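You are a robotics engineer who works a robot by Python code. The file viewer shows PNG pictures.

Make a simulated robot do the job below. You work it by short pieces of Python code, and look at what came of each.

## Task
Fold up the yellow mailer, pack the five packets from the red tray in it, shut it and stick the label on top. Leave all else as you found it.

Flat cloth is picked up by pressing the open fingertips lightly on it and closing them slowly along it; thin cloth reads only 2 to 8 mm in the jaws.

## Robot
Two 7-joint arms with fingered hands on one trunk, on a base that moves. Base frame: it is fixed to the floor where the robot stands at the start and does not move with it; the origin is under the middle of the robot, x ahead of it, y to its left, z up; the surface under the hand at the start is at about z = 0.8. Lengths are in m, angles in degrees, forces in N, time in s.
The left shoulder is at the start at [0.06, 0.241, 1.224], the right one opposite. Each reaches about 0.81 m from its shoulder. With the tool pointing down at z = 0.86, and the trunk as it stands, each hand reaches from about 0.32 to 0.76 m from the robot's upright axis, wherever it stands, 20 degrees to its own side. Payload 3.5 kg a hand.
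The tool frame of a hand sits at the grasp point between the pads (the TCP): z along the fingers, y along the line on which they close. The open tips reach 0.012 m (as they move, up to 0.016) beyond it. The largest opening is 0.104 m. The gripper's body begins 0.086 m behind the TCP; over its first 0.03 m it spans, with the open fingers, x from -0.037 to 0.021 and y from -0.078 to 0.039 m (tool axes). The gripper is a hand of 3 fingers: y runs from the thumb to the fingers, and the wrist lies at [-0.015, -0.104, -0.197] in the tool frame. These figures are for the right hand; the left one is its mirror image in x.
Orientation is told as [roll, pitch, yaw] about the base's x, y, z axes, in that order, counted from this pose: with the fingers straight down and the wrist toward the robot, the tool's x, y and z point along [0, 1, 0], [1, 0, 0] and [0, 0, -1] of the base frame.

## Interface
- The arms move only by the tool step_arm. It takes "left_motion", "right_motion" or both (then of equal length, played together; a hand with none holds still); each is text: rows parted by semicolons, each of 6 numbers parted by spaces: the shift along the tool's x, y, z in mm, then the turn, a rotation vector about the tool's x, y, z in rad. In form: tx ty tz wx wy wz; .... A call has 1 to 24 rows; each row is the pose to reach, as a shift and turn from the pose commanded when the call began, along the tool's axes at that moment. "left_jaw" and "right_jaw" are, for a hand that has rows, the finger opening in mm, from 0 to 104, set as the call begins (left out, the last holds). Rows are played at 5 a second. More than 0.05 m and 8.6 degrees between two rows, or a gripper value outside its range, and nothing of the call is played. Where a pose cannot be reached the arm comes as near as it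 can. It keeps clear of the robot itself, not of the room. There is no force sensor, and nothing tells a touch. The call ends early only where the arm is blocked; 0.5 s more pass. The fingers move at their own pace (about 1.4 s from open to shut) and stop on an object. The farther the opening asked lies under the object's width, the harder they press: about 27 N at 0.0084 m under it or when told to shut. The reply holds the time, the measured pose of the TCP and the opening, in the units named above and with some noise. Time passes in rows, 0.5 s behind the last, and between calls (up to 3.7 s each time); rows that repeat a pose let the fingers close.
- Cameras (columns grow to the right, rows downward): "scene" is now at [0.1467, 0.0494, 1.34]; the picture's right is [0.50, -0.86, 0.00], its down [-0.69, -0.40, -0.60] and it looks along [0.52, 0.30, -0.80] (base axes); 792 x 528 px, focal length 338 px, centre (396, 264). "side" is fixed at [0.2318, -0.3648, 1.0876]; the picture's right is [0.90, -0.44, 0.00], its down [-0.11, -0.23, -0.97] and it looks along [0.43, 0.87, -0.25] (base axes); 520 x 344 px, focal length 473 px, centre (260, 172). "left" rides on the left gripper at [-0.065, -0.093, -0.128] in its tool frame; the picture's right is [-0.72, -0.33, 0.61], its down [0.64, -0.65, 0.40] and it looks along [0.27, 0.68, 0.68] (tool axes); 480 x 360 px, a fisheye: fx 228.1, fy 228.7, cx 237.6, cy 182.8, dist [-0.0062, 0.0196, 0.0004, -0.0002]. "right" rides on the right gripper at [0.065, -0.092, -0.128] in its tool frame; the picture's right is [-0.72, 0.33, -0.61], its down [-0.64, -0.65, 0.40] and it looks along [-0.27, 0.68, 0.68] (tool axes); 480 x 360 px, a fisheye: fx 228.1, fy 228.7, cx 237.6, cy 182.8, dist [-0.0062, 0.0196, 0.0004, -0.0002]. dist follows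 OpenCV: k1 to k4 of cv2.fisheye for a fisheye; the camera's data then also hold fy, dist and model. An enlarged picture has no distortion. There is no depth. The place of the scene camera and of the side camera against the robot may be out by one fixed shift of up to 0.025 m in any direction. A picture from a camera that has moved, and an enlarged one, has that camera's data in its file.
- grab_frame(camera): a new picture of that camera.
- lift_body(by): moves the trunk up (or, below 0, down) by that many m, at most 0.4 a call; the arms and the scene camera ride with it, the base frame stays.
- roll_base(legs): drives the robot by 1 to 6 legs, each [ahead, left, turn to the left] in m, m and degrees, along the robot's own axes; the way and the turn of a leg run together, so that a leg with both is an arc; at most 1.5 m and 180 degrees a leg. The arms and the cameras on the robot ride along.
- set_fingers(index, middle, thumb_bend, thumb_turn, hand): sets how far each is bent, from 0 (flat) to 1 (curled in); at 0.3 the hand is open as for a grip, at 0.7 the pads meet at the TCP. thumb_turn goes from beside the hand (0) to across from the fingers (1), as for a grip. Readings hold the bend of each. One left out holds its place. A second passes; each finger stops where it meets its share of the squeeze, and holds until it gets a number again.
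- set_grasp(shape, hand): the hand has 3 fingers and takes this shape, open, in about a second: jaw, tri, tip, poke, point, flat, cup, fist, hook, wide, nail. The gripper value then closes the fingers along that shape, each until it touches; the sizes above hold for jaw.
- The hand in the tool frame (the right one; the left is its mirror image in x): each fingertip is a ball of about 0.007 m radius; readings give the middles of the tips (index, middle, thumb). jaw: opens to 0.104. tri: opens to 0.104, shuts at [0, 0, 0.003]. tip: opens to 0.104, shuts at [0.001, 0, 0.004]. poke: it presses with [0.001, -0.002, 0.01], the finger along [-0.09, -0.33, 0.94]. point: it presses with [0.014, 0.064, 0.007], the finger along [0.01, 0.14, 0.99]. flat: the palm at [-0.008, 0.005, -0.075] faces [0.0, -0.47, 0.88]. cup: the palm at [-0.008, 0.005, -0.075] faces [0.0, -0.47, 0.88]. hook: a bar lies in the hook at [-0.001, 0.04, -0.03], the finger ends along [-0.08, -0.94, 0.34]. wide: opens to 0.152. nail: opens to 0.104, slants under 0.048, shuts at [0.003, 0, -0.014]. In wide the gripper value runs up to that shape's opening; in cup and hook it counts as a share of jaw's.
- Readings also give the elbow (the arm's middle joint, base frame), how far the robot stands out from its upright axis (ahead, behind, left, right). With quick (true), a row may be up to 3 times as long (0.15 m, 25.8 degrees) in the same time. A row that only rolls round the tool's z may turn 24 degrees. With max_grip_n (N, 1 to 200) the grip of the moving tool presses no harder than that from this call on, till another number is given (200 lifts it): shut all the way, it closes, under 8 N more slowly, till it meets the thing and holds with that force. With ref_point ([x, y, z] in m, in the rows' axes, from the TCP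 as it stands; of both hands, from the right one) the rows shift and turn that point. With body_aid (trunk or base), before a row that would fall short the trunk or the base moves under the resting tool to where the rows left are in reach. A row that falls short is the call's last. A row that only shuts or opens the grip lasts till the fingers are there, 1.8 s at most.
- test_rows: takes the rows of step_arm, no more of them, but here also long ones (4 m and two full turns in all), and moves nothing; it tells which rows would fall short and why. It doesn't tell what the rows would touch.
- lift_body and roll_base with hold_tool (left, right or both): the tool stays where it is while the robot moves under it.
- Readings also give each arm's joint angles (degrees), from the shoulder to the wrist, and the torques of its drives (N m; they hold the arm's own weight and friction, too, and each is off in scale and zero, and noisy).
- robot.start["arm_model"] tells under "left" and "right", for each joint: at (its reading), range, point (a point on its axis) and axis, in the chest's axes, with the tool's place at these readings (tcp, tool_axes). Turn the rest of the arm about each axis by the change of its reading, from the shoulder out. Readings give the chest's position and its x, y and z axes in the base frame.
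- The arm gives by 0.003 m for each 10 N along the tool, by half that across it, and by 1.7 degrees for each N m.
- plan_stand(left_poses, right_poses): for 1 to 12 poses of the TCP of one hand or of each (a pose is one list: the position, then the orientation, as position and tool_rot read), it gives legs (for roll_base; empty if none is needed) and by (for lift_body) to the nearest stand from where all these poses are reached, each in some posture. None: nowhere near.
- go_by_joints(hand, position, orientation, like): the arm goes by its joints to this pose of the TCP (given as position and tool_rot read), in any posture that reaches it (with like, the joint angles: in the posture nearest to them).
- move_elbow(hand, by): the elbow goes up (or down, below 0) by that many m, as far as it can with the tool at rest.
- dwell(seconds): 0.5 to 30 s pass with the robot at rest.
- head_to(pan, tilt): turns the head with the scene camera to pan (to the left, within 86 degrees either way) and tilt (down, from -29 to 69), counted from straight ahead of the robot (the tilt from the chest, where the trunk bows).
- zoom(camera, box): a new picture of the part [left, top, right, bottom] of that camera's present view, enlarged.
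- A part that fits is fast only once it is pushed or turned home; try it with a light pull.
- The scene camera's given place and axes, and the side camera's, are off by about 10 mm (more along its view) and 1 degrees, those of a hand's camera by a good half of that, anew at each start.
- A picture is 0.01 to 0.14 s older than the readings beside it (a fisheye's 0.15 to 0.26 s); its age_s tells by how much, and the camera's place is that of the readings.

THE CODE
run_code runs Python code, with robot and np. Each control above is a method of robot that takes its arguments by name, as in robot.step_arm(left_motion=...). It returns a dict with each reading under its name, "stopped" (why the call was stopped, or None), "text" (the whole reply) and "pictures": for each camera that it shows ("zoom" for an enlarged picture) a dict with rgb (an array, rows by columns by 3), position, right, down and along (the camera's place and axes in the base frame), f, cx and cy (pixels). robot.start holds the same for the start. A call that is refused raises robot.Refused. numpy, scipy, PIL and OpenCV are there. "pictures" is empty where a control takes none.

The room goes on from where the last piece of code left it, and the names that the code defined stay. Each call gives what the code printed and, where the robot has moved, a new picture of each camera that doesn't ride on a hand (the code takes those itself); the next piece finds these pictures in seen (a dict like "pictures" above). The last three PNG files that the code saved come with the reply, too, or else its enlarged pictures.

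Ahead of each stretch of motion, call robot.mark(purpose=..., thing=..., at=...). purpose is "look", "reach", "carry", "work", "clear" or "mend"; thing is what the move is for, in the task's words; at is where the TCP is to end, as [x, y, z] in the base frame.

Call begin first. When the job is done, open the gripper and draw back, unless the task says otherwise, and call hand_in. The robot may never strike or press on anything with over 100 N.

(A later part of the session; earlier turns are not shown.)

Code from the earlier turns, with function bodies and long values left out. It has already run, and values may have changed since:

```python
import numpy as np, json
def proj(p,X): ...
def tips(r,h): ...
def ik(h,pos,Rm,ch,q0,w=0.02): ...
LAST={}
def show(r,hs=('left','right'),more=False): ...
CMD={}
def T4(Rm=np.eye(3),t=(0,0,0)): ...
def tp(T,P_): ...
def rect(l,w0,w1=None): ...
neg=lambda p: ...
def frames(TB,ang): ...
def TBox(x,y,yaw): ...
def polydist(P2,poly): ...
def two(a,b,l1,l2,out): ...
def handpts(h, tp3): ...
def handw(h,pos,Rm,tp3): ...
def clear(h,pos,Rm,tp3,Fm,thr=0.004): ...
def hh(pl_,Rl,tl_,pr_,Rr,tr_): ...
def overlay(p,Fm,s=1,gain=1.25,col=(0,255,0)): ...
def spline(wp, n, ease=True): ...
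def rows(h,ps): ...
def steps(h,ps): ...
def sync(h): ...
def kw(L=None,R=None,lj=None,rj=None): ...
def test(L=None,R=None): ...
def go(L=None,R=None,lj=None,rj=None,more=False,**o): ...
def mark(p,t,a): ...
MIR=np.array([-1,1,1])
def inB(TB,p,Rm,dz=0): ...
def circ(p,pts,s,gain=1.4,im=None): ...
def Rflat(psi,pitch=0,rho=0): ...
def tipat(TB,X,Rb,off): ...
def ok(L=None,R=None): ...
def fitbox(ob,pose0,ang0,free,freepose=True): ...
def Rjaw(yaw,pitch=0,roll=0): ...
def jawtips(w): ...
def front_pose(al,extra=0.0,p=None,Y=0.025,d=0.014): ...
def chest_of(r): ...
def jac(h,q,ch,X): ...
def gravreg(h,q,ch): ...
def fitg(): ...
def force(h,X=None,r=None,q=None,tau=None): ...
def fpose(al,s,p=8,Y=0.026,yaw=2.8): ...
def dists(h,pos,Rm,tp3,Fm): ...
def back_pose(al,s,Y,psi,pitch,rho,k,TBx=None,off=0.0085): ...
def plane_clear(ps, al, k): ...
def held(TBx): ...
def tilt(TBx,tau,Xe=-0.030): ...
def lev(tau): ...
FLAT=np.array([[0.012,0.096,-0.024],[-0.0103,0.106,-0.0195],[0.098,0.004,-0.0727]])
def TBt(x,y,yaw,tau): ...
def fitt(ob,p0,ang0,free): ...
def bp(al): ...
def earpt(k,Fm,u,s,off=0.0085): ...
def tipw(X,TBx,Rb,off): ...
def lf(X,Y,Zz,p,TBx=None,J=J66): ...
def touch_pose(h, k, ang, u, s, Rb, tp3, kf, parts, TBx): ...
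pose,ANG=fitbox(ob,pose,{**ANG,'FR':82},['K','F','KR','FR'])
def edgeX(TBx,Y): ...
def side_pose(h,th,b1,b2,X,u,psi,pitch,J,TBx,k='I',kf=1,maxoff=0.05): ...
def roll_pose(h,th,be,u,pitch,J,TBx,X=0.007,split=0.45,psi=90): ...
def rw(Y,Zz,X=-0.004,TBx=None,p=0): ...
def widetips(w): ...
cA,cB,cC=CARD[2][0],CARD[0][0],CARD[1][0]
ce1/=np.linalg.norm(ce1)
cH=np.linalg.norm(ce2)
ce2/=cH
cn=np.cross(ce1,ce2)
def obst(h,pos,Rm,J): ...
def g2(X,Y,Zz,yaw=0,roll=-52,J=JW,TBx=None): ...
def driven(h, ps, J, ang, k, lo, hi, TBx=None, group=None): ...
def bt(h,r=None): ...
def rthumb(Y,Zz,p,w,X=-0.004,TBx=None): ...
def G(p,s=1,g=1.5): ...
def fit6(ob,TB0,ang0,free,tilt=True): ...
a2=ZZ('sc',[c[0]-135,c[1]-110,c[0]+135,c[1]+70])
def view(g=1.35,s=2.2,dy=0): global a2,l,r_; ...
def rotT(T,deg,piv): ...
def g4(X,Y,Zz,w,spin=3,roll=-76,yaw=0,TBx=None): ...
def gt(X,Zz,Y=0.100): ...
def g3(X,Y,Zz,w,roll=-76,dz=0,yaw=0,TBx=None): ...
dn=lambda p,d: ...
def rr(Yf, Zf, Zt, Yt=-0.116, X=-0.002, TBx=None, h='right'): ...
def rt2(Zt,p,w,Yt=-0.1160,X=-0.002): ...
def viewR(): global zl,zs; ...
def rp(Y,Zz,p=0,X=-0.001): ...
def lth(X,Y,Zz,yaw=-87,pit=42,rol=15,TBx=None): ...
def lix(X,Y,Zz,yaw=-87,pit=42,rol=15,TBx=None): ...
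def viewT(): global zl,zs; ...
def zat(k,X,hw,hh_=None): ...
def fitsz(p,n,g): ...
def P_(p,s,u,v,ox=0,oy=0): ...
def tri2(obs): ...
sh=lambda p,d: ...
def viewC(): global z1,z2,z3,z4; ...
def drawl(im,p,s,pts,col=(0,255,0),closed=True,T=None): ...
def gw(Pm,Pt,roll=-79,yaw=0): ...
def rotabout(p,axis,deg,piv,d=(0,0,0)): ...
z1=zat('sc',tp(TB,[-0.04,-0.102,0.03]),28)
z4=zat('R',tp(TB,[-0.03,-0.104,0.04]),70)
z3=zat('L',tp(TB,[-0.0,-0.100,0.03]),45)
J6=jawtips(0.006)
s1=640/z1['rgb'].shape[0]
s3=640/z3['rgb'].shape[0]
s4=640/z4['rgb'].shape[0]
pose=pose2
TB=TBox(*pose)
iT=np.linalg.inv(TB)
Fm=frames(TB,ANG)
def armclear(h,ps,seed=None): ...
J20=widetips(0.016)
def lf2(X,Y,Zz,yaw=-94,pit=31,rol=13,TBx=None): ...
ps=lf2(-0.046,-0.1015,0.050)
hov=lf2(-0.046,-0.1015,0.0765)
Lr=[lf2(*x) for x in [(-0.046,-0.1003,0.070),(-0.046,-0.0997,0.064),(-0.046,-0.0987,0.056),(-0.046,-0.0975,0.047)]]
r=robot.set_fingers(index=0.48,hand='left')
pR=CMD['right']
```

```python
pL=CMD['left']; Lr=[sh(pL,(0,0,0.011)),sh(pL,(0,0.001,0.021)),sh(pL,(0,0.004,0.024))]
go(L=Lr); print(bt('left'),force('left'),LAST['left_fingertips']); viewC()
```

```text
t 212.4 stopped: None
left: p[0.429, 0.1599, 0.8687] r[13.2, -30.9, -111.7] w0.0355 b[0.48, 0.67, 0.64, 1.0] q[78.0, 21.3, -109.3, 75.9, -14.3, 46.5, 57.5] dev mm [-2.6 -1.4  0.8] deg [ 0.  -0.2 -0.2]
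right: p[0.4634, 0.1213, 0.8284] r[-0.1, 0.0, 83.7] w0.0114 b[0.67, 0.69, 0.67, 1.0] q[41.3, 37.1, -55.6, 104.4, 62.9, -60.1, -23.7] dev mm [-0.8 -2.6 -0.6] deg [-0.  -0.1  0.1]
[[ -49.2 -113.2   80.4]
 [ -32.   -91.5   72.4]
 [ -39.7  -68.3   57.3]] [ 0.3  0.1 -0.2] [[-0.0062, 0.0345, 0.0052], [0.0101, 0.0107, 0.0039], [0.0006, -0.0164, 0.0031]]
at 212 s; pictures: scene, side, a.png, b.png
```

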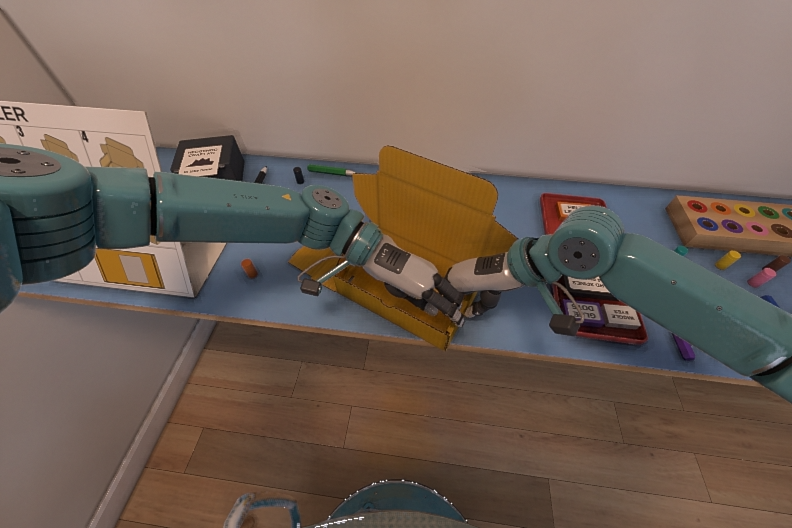

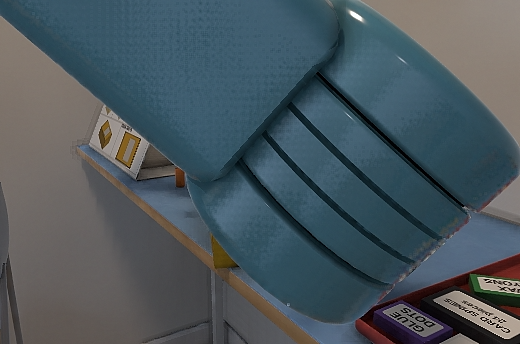

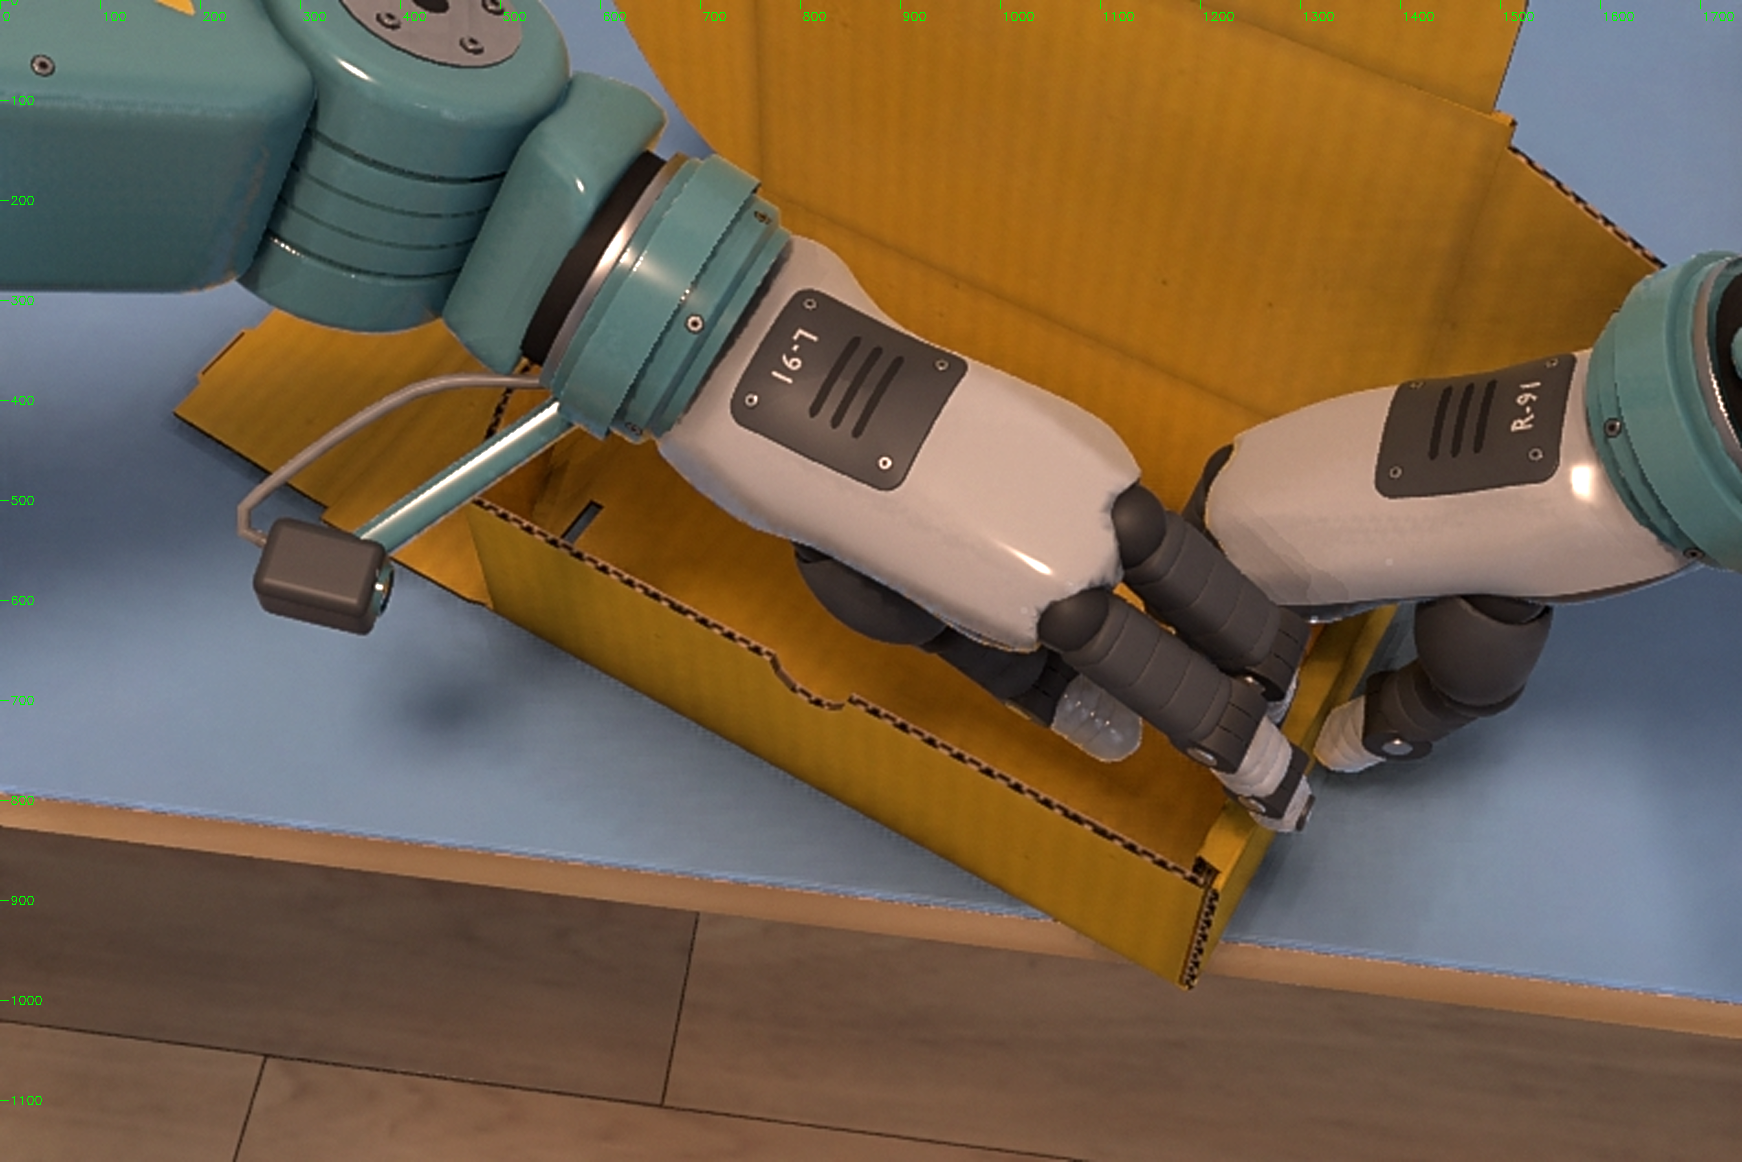

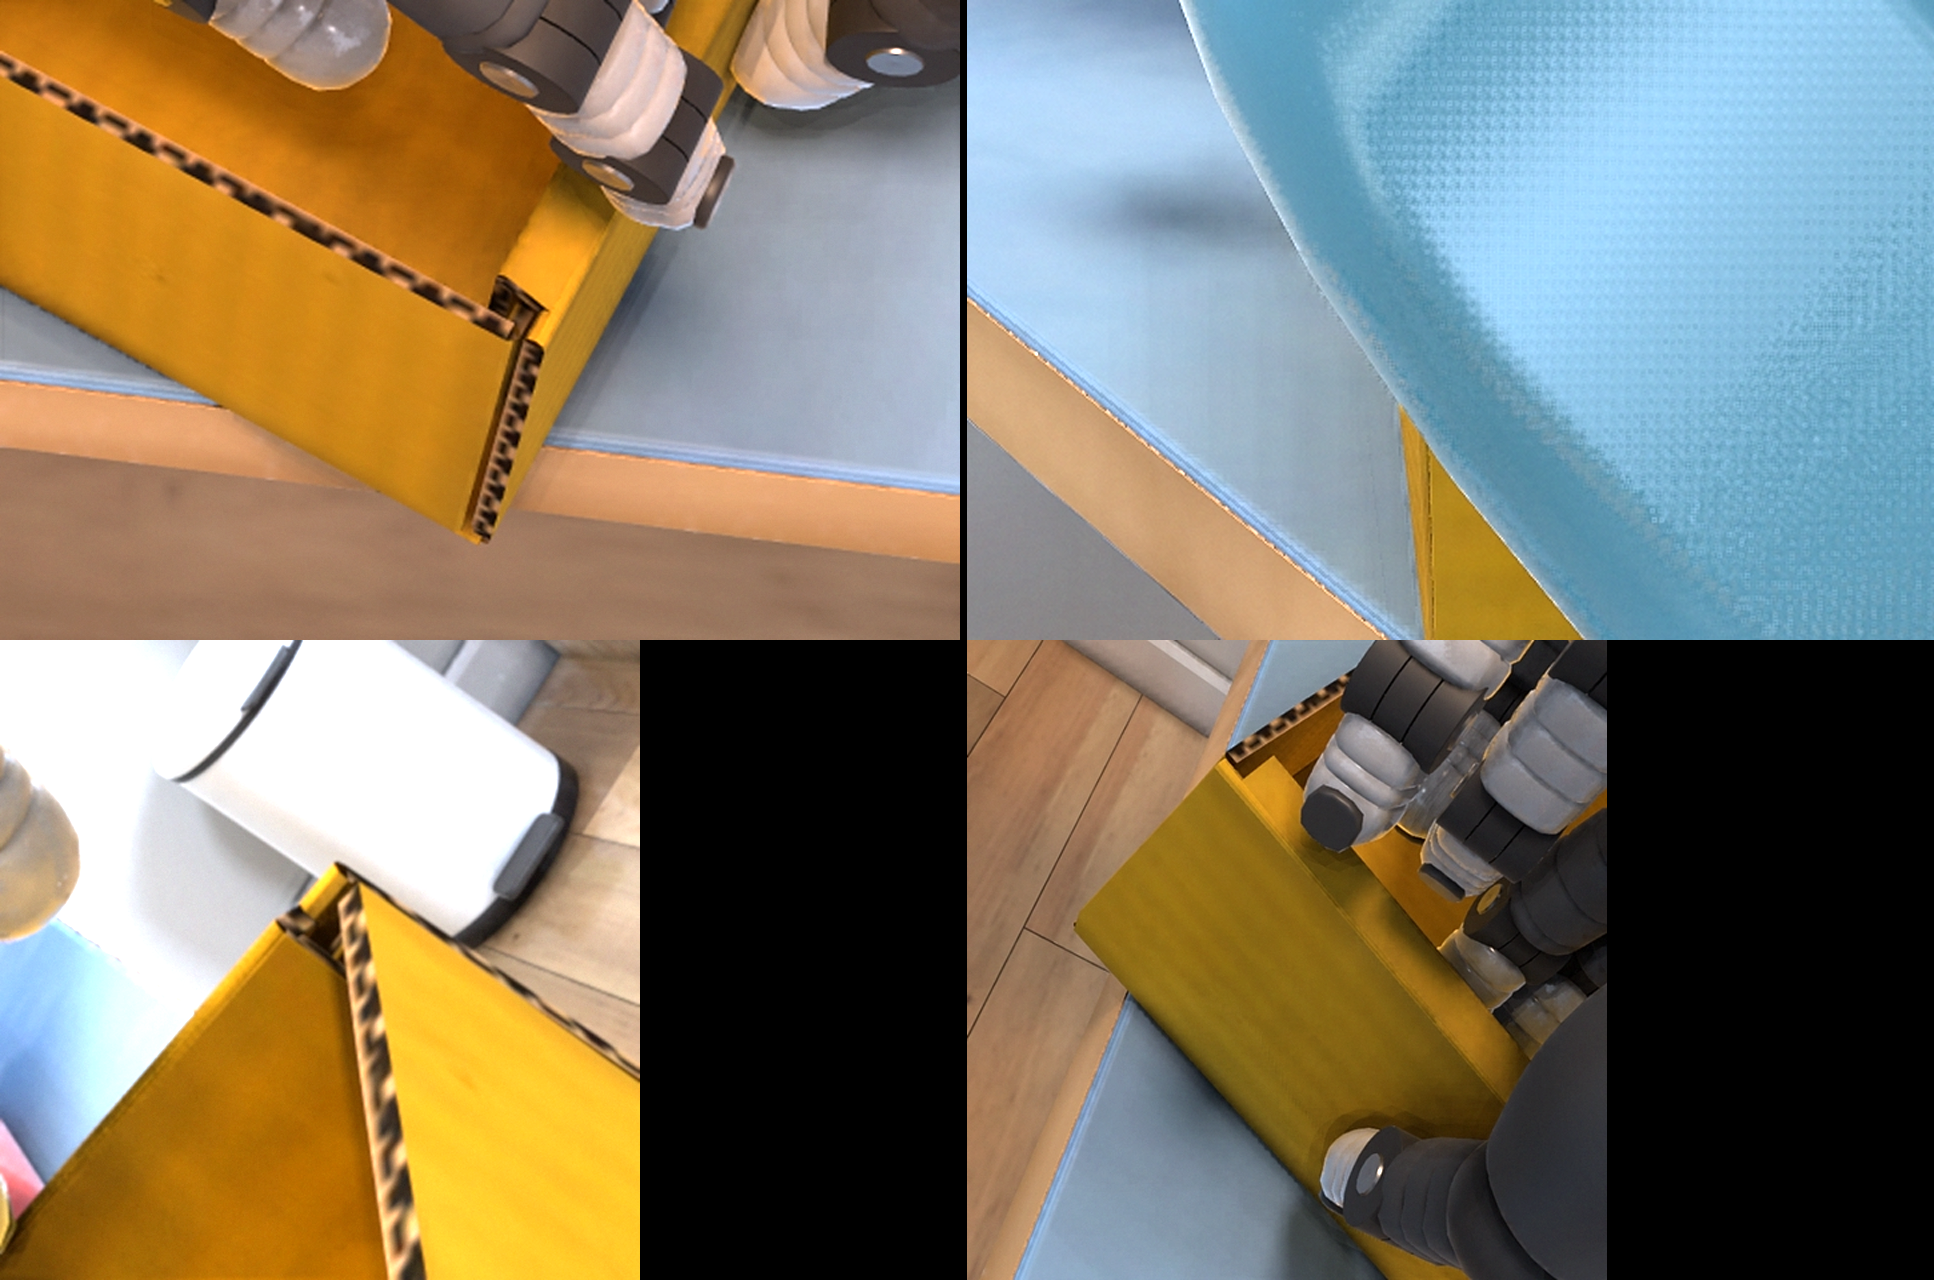

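```python
Xr,e=tri2([P_(z1,s1,497,277),P_(z3,s3,278,918,0,640),P_(z4,s4,1276,757,967,640)]); Xo,e2=tri2([P_(z1,s1,540,347),P_(z3,s3,336,862,0,640),P_(z4,s4,1218,762,967,640)])
xr=tp(iT,Xr); print('ridge',np.round(xr*1000,1),e,'RO top',np.round(tp(iT,Xo)*1000,1),e2)
ob=[(a2,2.2,1207,881,'F',(0.057,0.1045)),(a2,2.2,1214,891,'RO',(0.057,-0.065)),(a2,2.2,1189,987,'RO',(0,-0.065)),(a2,2.2,1513,120,'lid',(0.124,-0.0965)),(a2,2.2,493,609,'F',(0,-0.1045)),(a2,2.2,174,413,'LI',(0.0545,0.058)),(a2,2.2,597,504,'base',(-0.0215,0.101))]
pose2,an2=fitbox(ob,pose,ANG,['F','K','RO']); T2=TBox(*pose2)
mt=tips(LAST,'left')[1]; print('in new frame: ridge',np.round(tp(np.linalg.inv(T2),Xr)*1000,1),'middle',np.round(tp(np.linalg.inv(T2),mt)*1000,1))
print('middle px in scene zoom',(proj(z1,mt)+.5)*s1,'R cam',(proj(z4,mt)+.5)*s4+[967,640])
```

```text
ridge [ -60.2 -100.7   63. ] [ 0.8  0.  -1.3  2.3 -1.8 -1.9] RO top [ -64.3 -108.1   60. ] [ 0.5  0.2 -1.1  1.8 -1.3 -1.5]
pose [  0.4944   0.2249 -17.14  ] {'F': 87.9, 'FR': 98.0, 'FL': 68.9, 'K': 88.4, 'lid': -0.5, 'DR': 2.5, 'KR': 98.0, 'KL': 84.5, 'RO': 89.3, 'RS': 65.0, 'RI': 113.0, 'DL': 1.0, 'LO': 0.0} res [0.3 0.4 1.6 0.4 2.5 0.6 1. ]
in new frame: ridge [ -61.7 -101.3   63. ] middle [-33.4 -92.1  72.4]
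middle px in scene zoom [548.39235635  13.82520941] R cam [1444.34596001  829.27160209]
at 212 s; pictures: none, as the robot has not moved
```

```python
pose=pose2; TB=TBox(*pose); iT=np.linalg.inv(TB); ANG.update({k:float(an2[k]) for k in ['F','K','RO']}); Fm=frames(TB,ANG)
pL=CMD['left']; Lr=[sh(pL,x) for x in [(0.001,-0.005,0.002),(0.001,-0.0075,0.0),(0.001,-0.0075,-0.008),(0.001,-0.0068,-0.017),(0.001,-0.006,-0.026)]]
go(L=Lr); print(bt('left'),force('left'),force('right'),LAST['left_fingertips']); viewC()
```

```text
t 213.9 stopped: None
left: p[0.4293, 0.1525, 0.8473] r[13.5, -31.6, -111.9] w0.0394 b[0.46, 0.69, 0.64, 1.0] q[74.5, 18.9, -108.5, 71.2, -14.3, 47.8, 55.0] dev mm [-1.5 -2.8  5.4] deg [-0.7 -0.2 -0.3]
right: p[0.4632, 0.1204, 0.8282] r[0.0, 0.1, 83.8] w0.0111 b[0.68, 0.68, 0.66, 1.0] q[41.2, 37.2, -55.6, 104.4, 62.9, -60.1, -23.8] dev mm [-1.  -3.5 -0.8] deg [-0.1  0.   0.2]
[[ -48.8 -122.7   62.2]
 [ -30.9  -98.    51.5]
 [ -38.5  -76.    35.8]] [-0.2  2.1  9.5] [-0.7 -1.3  1.7] [[-0.0061, 0.0378, 0.0038], [0.0103, 0.0099, 0.0031], [0.0006, -0.0164, 0.0031]]
at 214 s; pictures: scene, side, a.png, b.png
```

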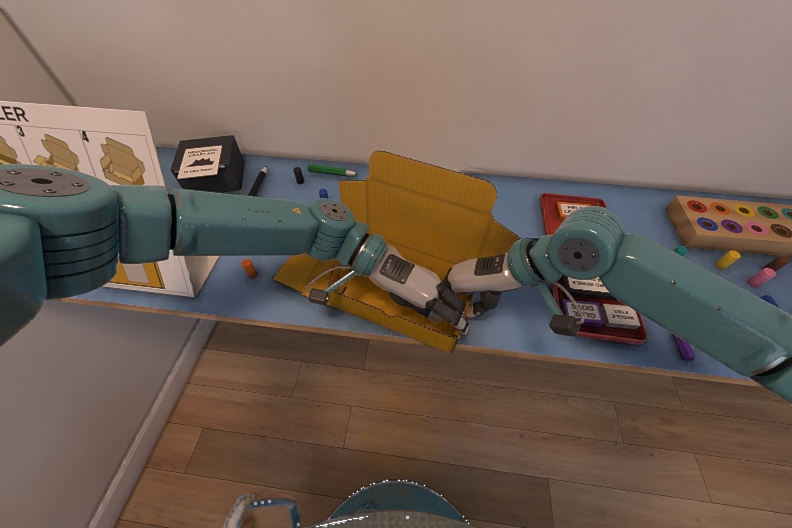

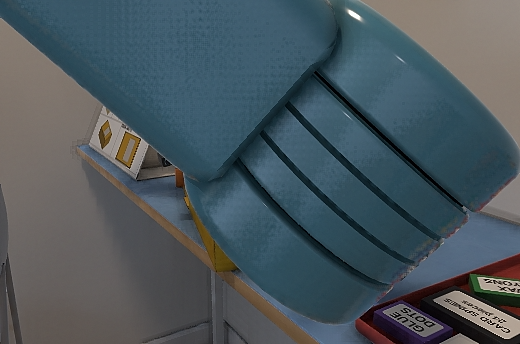

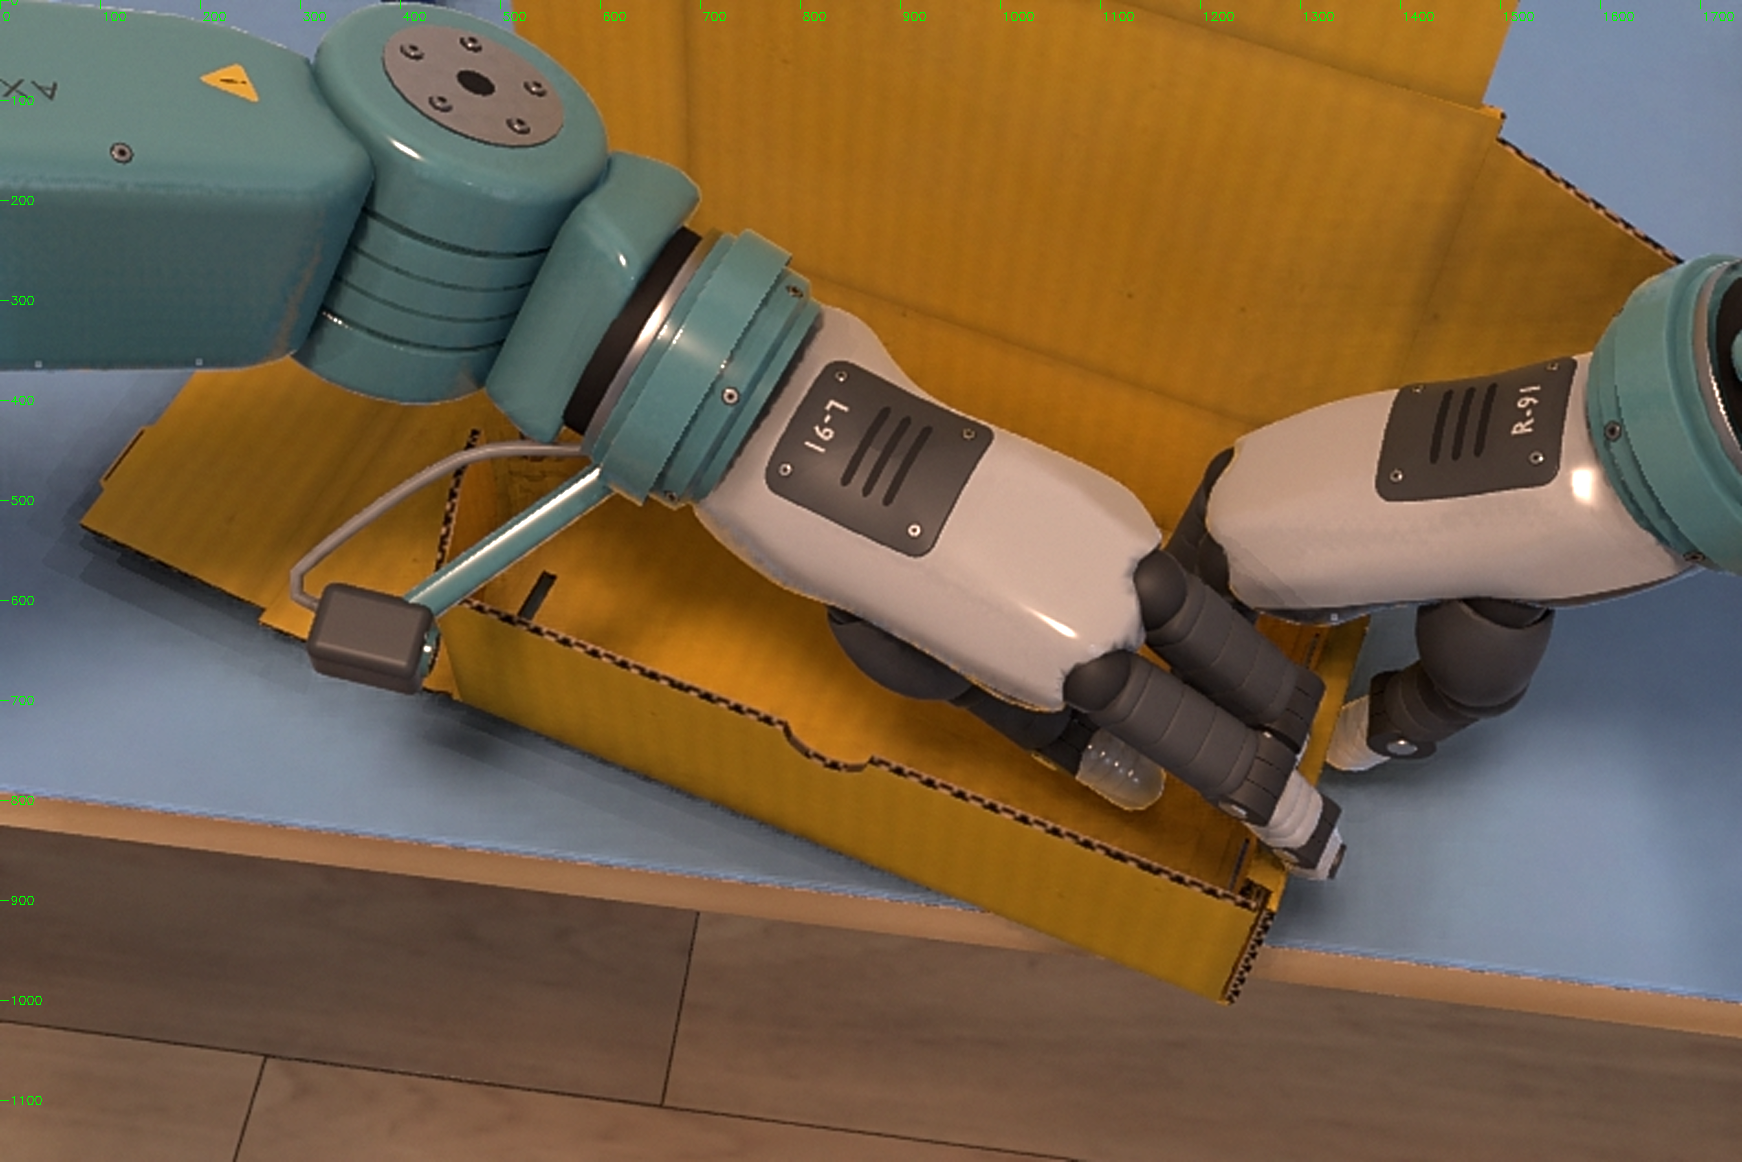

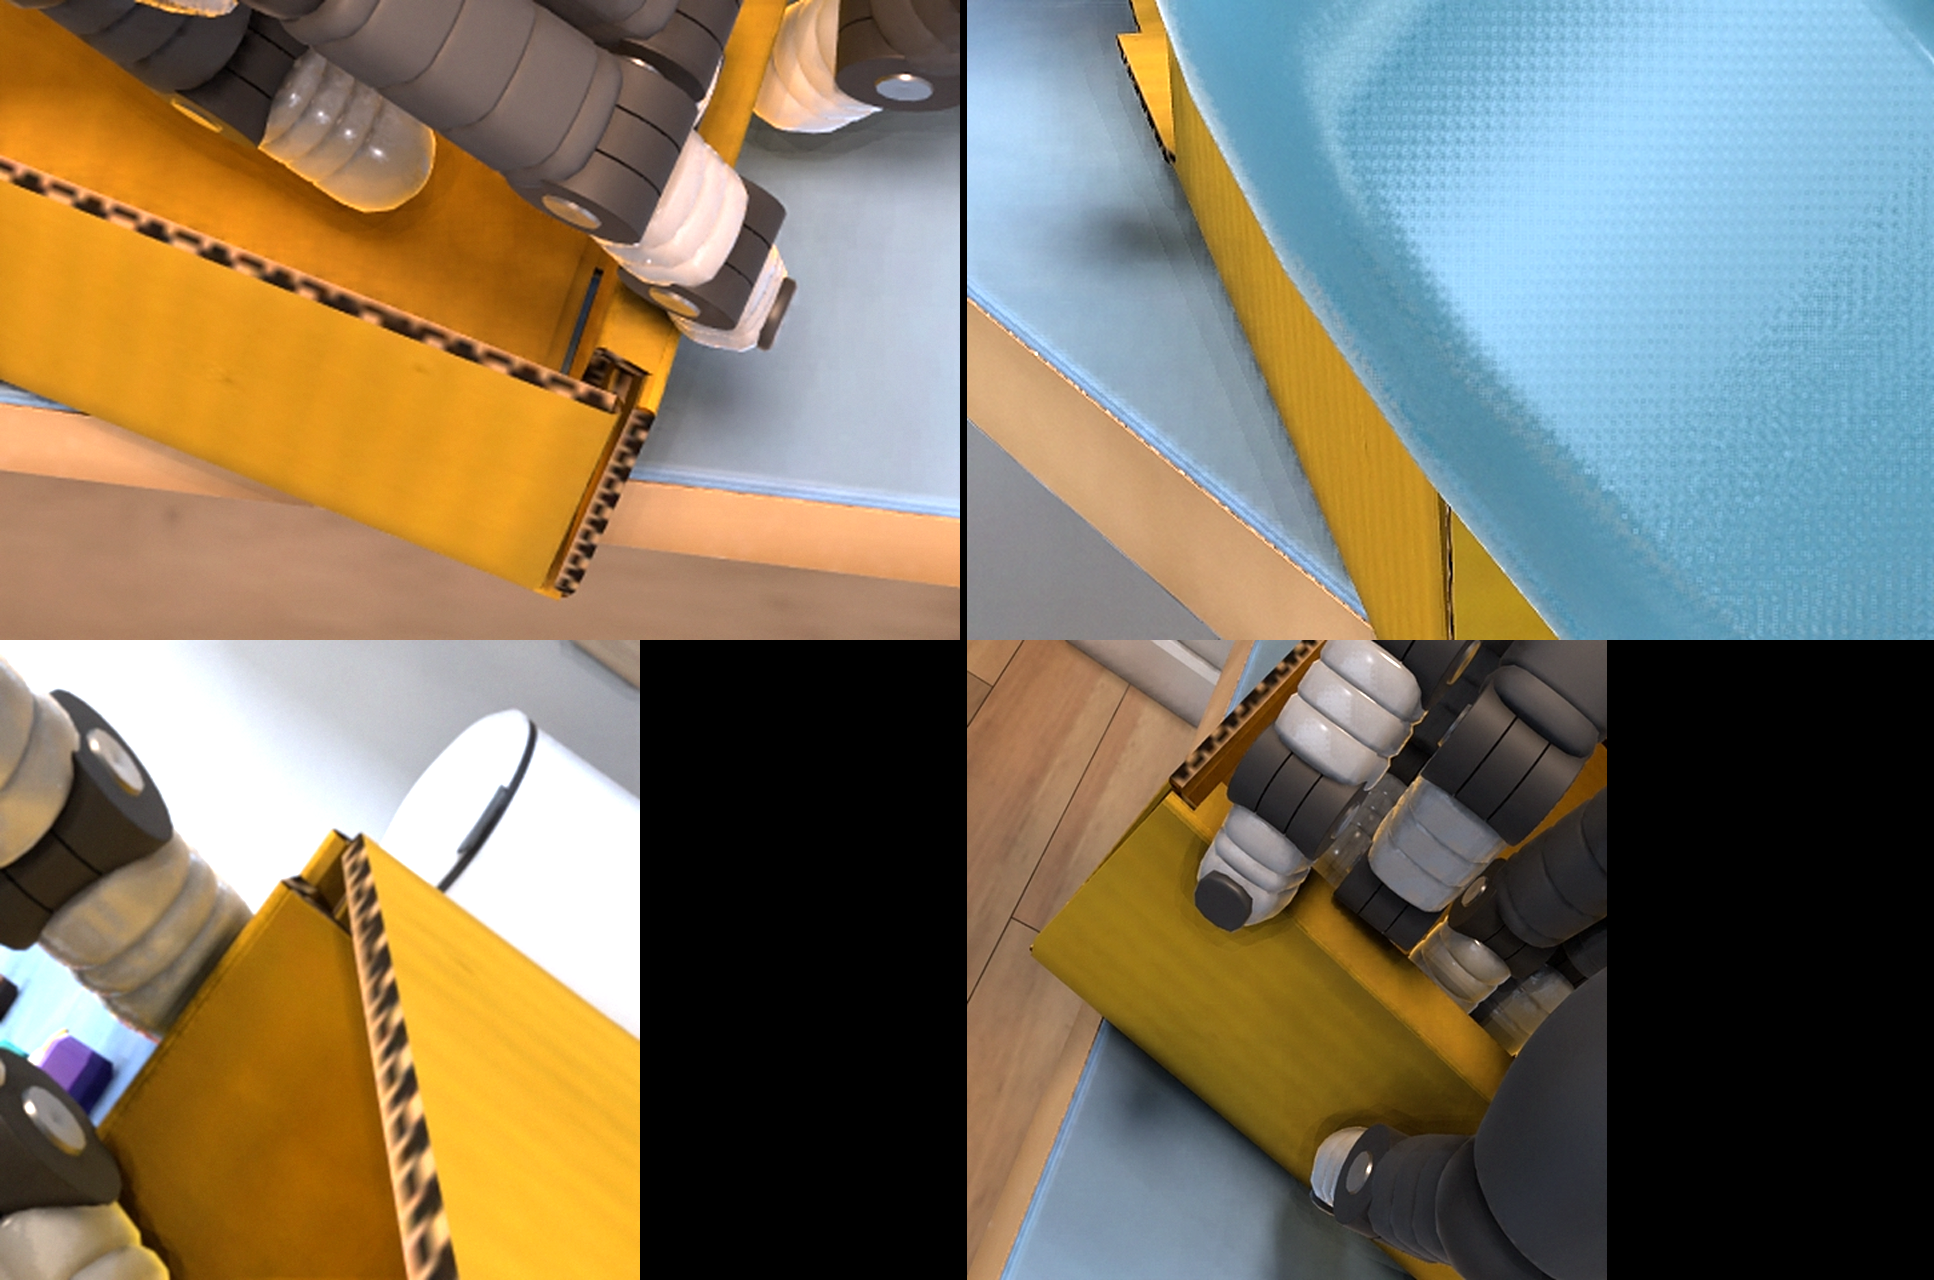

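```python
print(np.round(FLAT*1000))
viewC()
Pn,rad,nm=handpts('left',FLAT)
for n in dict.fromkeys(nm): print(n,np.round(Pn[nm==n][[0,-1]]*1000).tolist())
```

```text
[[ 12.  96. -24.]
 [-10. 106. -20.]
 [ 98.   4. -73.]]
index1 [[-14.0, 31.0, -80.0], [-13.0, 71.0, -55.0]]
index [[-13.0, 71.0, -55.0], [-12.0, 96.0, -24.0]]
middle1 [[16.0, 35.0, -80.0], [13.0, 71.0, -49.0]]
middle [[13.0, 71.0, -49.0], [10.0, 106.0, -20.0]]
thumb1 [[-12.0, -30.0, -94.0], [-56.0, -31.0, -84.0]]
thumb [[-56.0, -31.0, -84.0], [-98.0, 4.0, -73.0]]
palm [[18.0, 25.0, -85.0], [-6.0, -52.0, -113.0]]
wrist [[15.0, -60.0, -138.0], [15.0, -104.0, -197.0]]
cam [[-65.0, -92.0, -128.0], [-0.0, -85.0, -165.0]]
at 214 s; pictures: a.png, b.png
```

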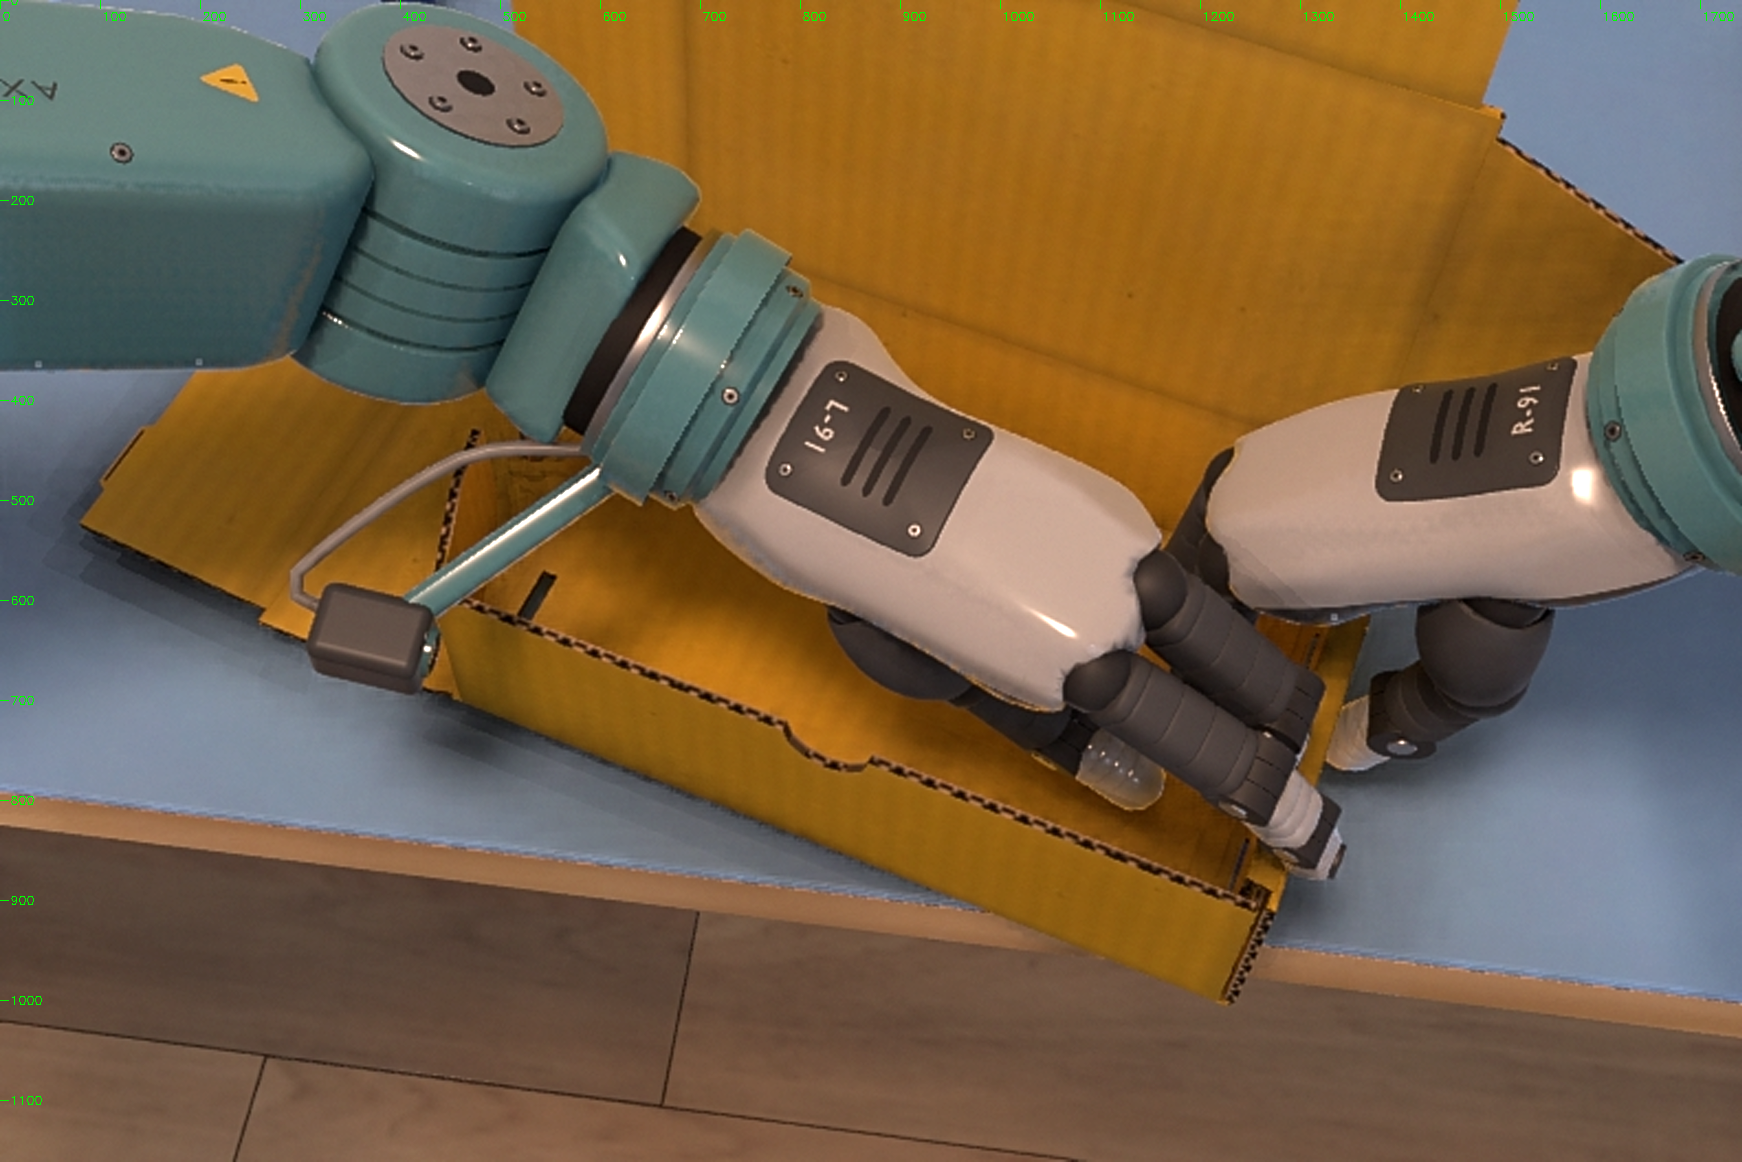

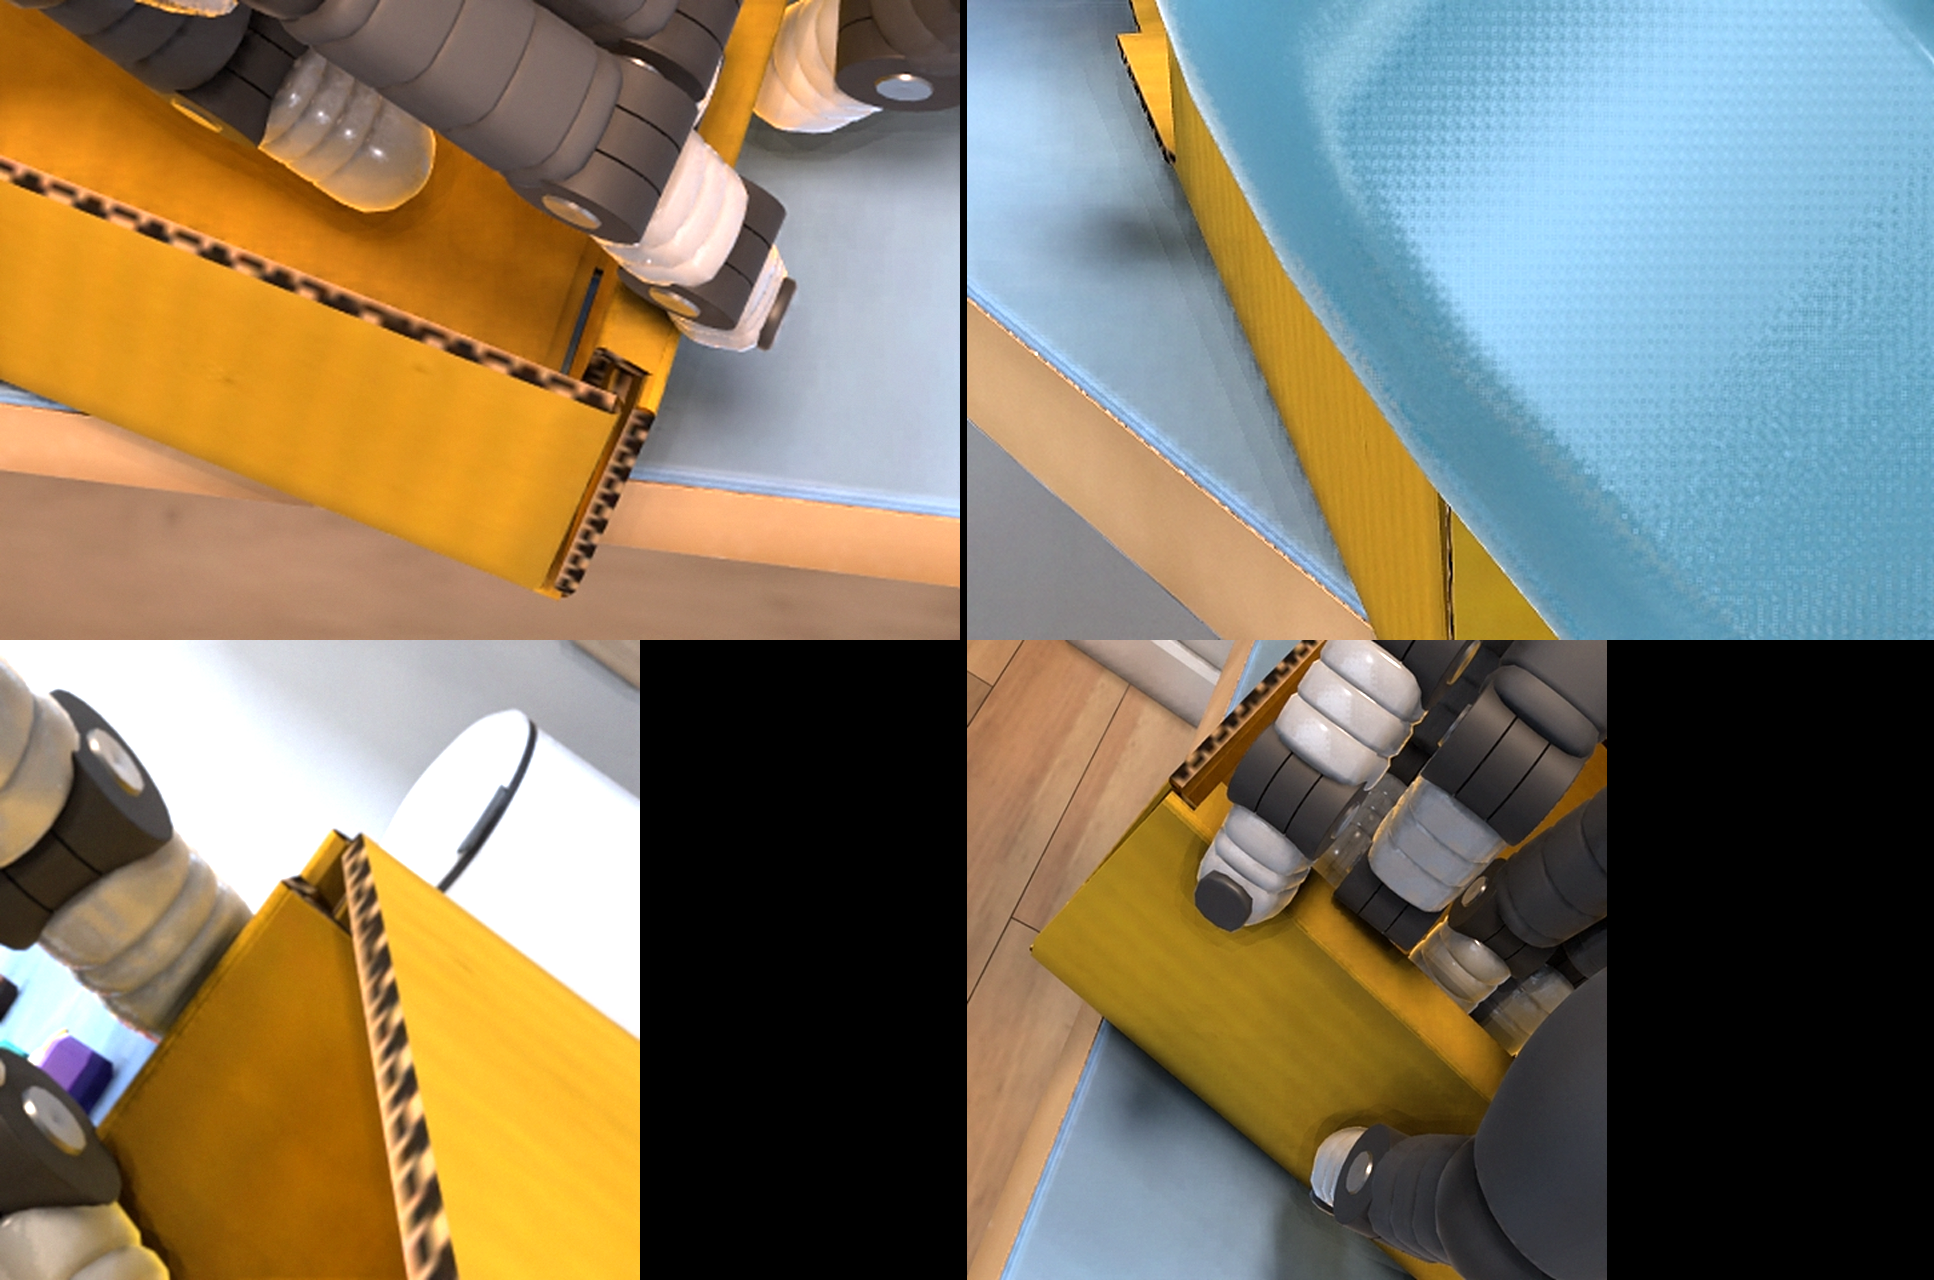

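```python
pL=CMD['left']
mark('mend','yellow mailer: set the fingertips on the right wall again',sh(pL,(0,0,0.034))[0])
go(L=[sh(pL,(0,0.001,0.012)),sh(pL,(0,0.002,0.026)),sh(pL,(-0.001,0.003,0.036))]); print(bt('left'))
viewC()
```

```text
t 215.0 stopped: None
left: p[0.4296, 0.1567, 0.8794] r[13.2, -31.0, -111.7] w0.0358 b[0.48, 0.68, 0.63, 1.0] q[79.3, 21.7, -109.1, 77.9, -14.7, 45.4, 59.2] dev mm [-1.1 -1.8  1.5] deg [-0.1 -0.2 -0.2]
right: p[0.4637, 0.1212, 0.8278] r[0.0, 0.0, 83.8] w0.0118 b[0.68, 0.69, 0.66, 1.0] q[41.3, 37.1, -55.6, 104.3, 63.0, -60.1, -23.8] dev mm [-0.5 -2.7 -1.2] deg [0.  0.  0.2]
[[ -49.9 -116.9   92. ]
 [ -31.7  -94.6   83.7]
 [ -39.5  -71.8   68. ]]
at 215 s; pictures: scene, side, a.png, b.png
```

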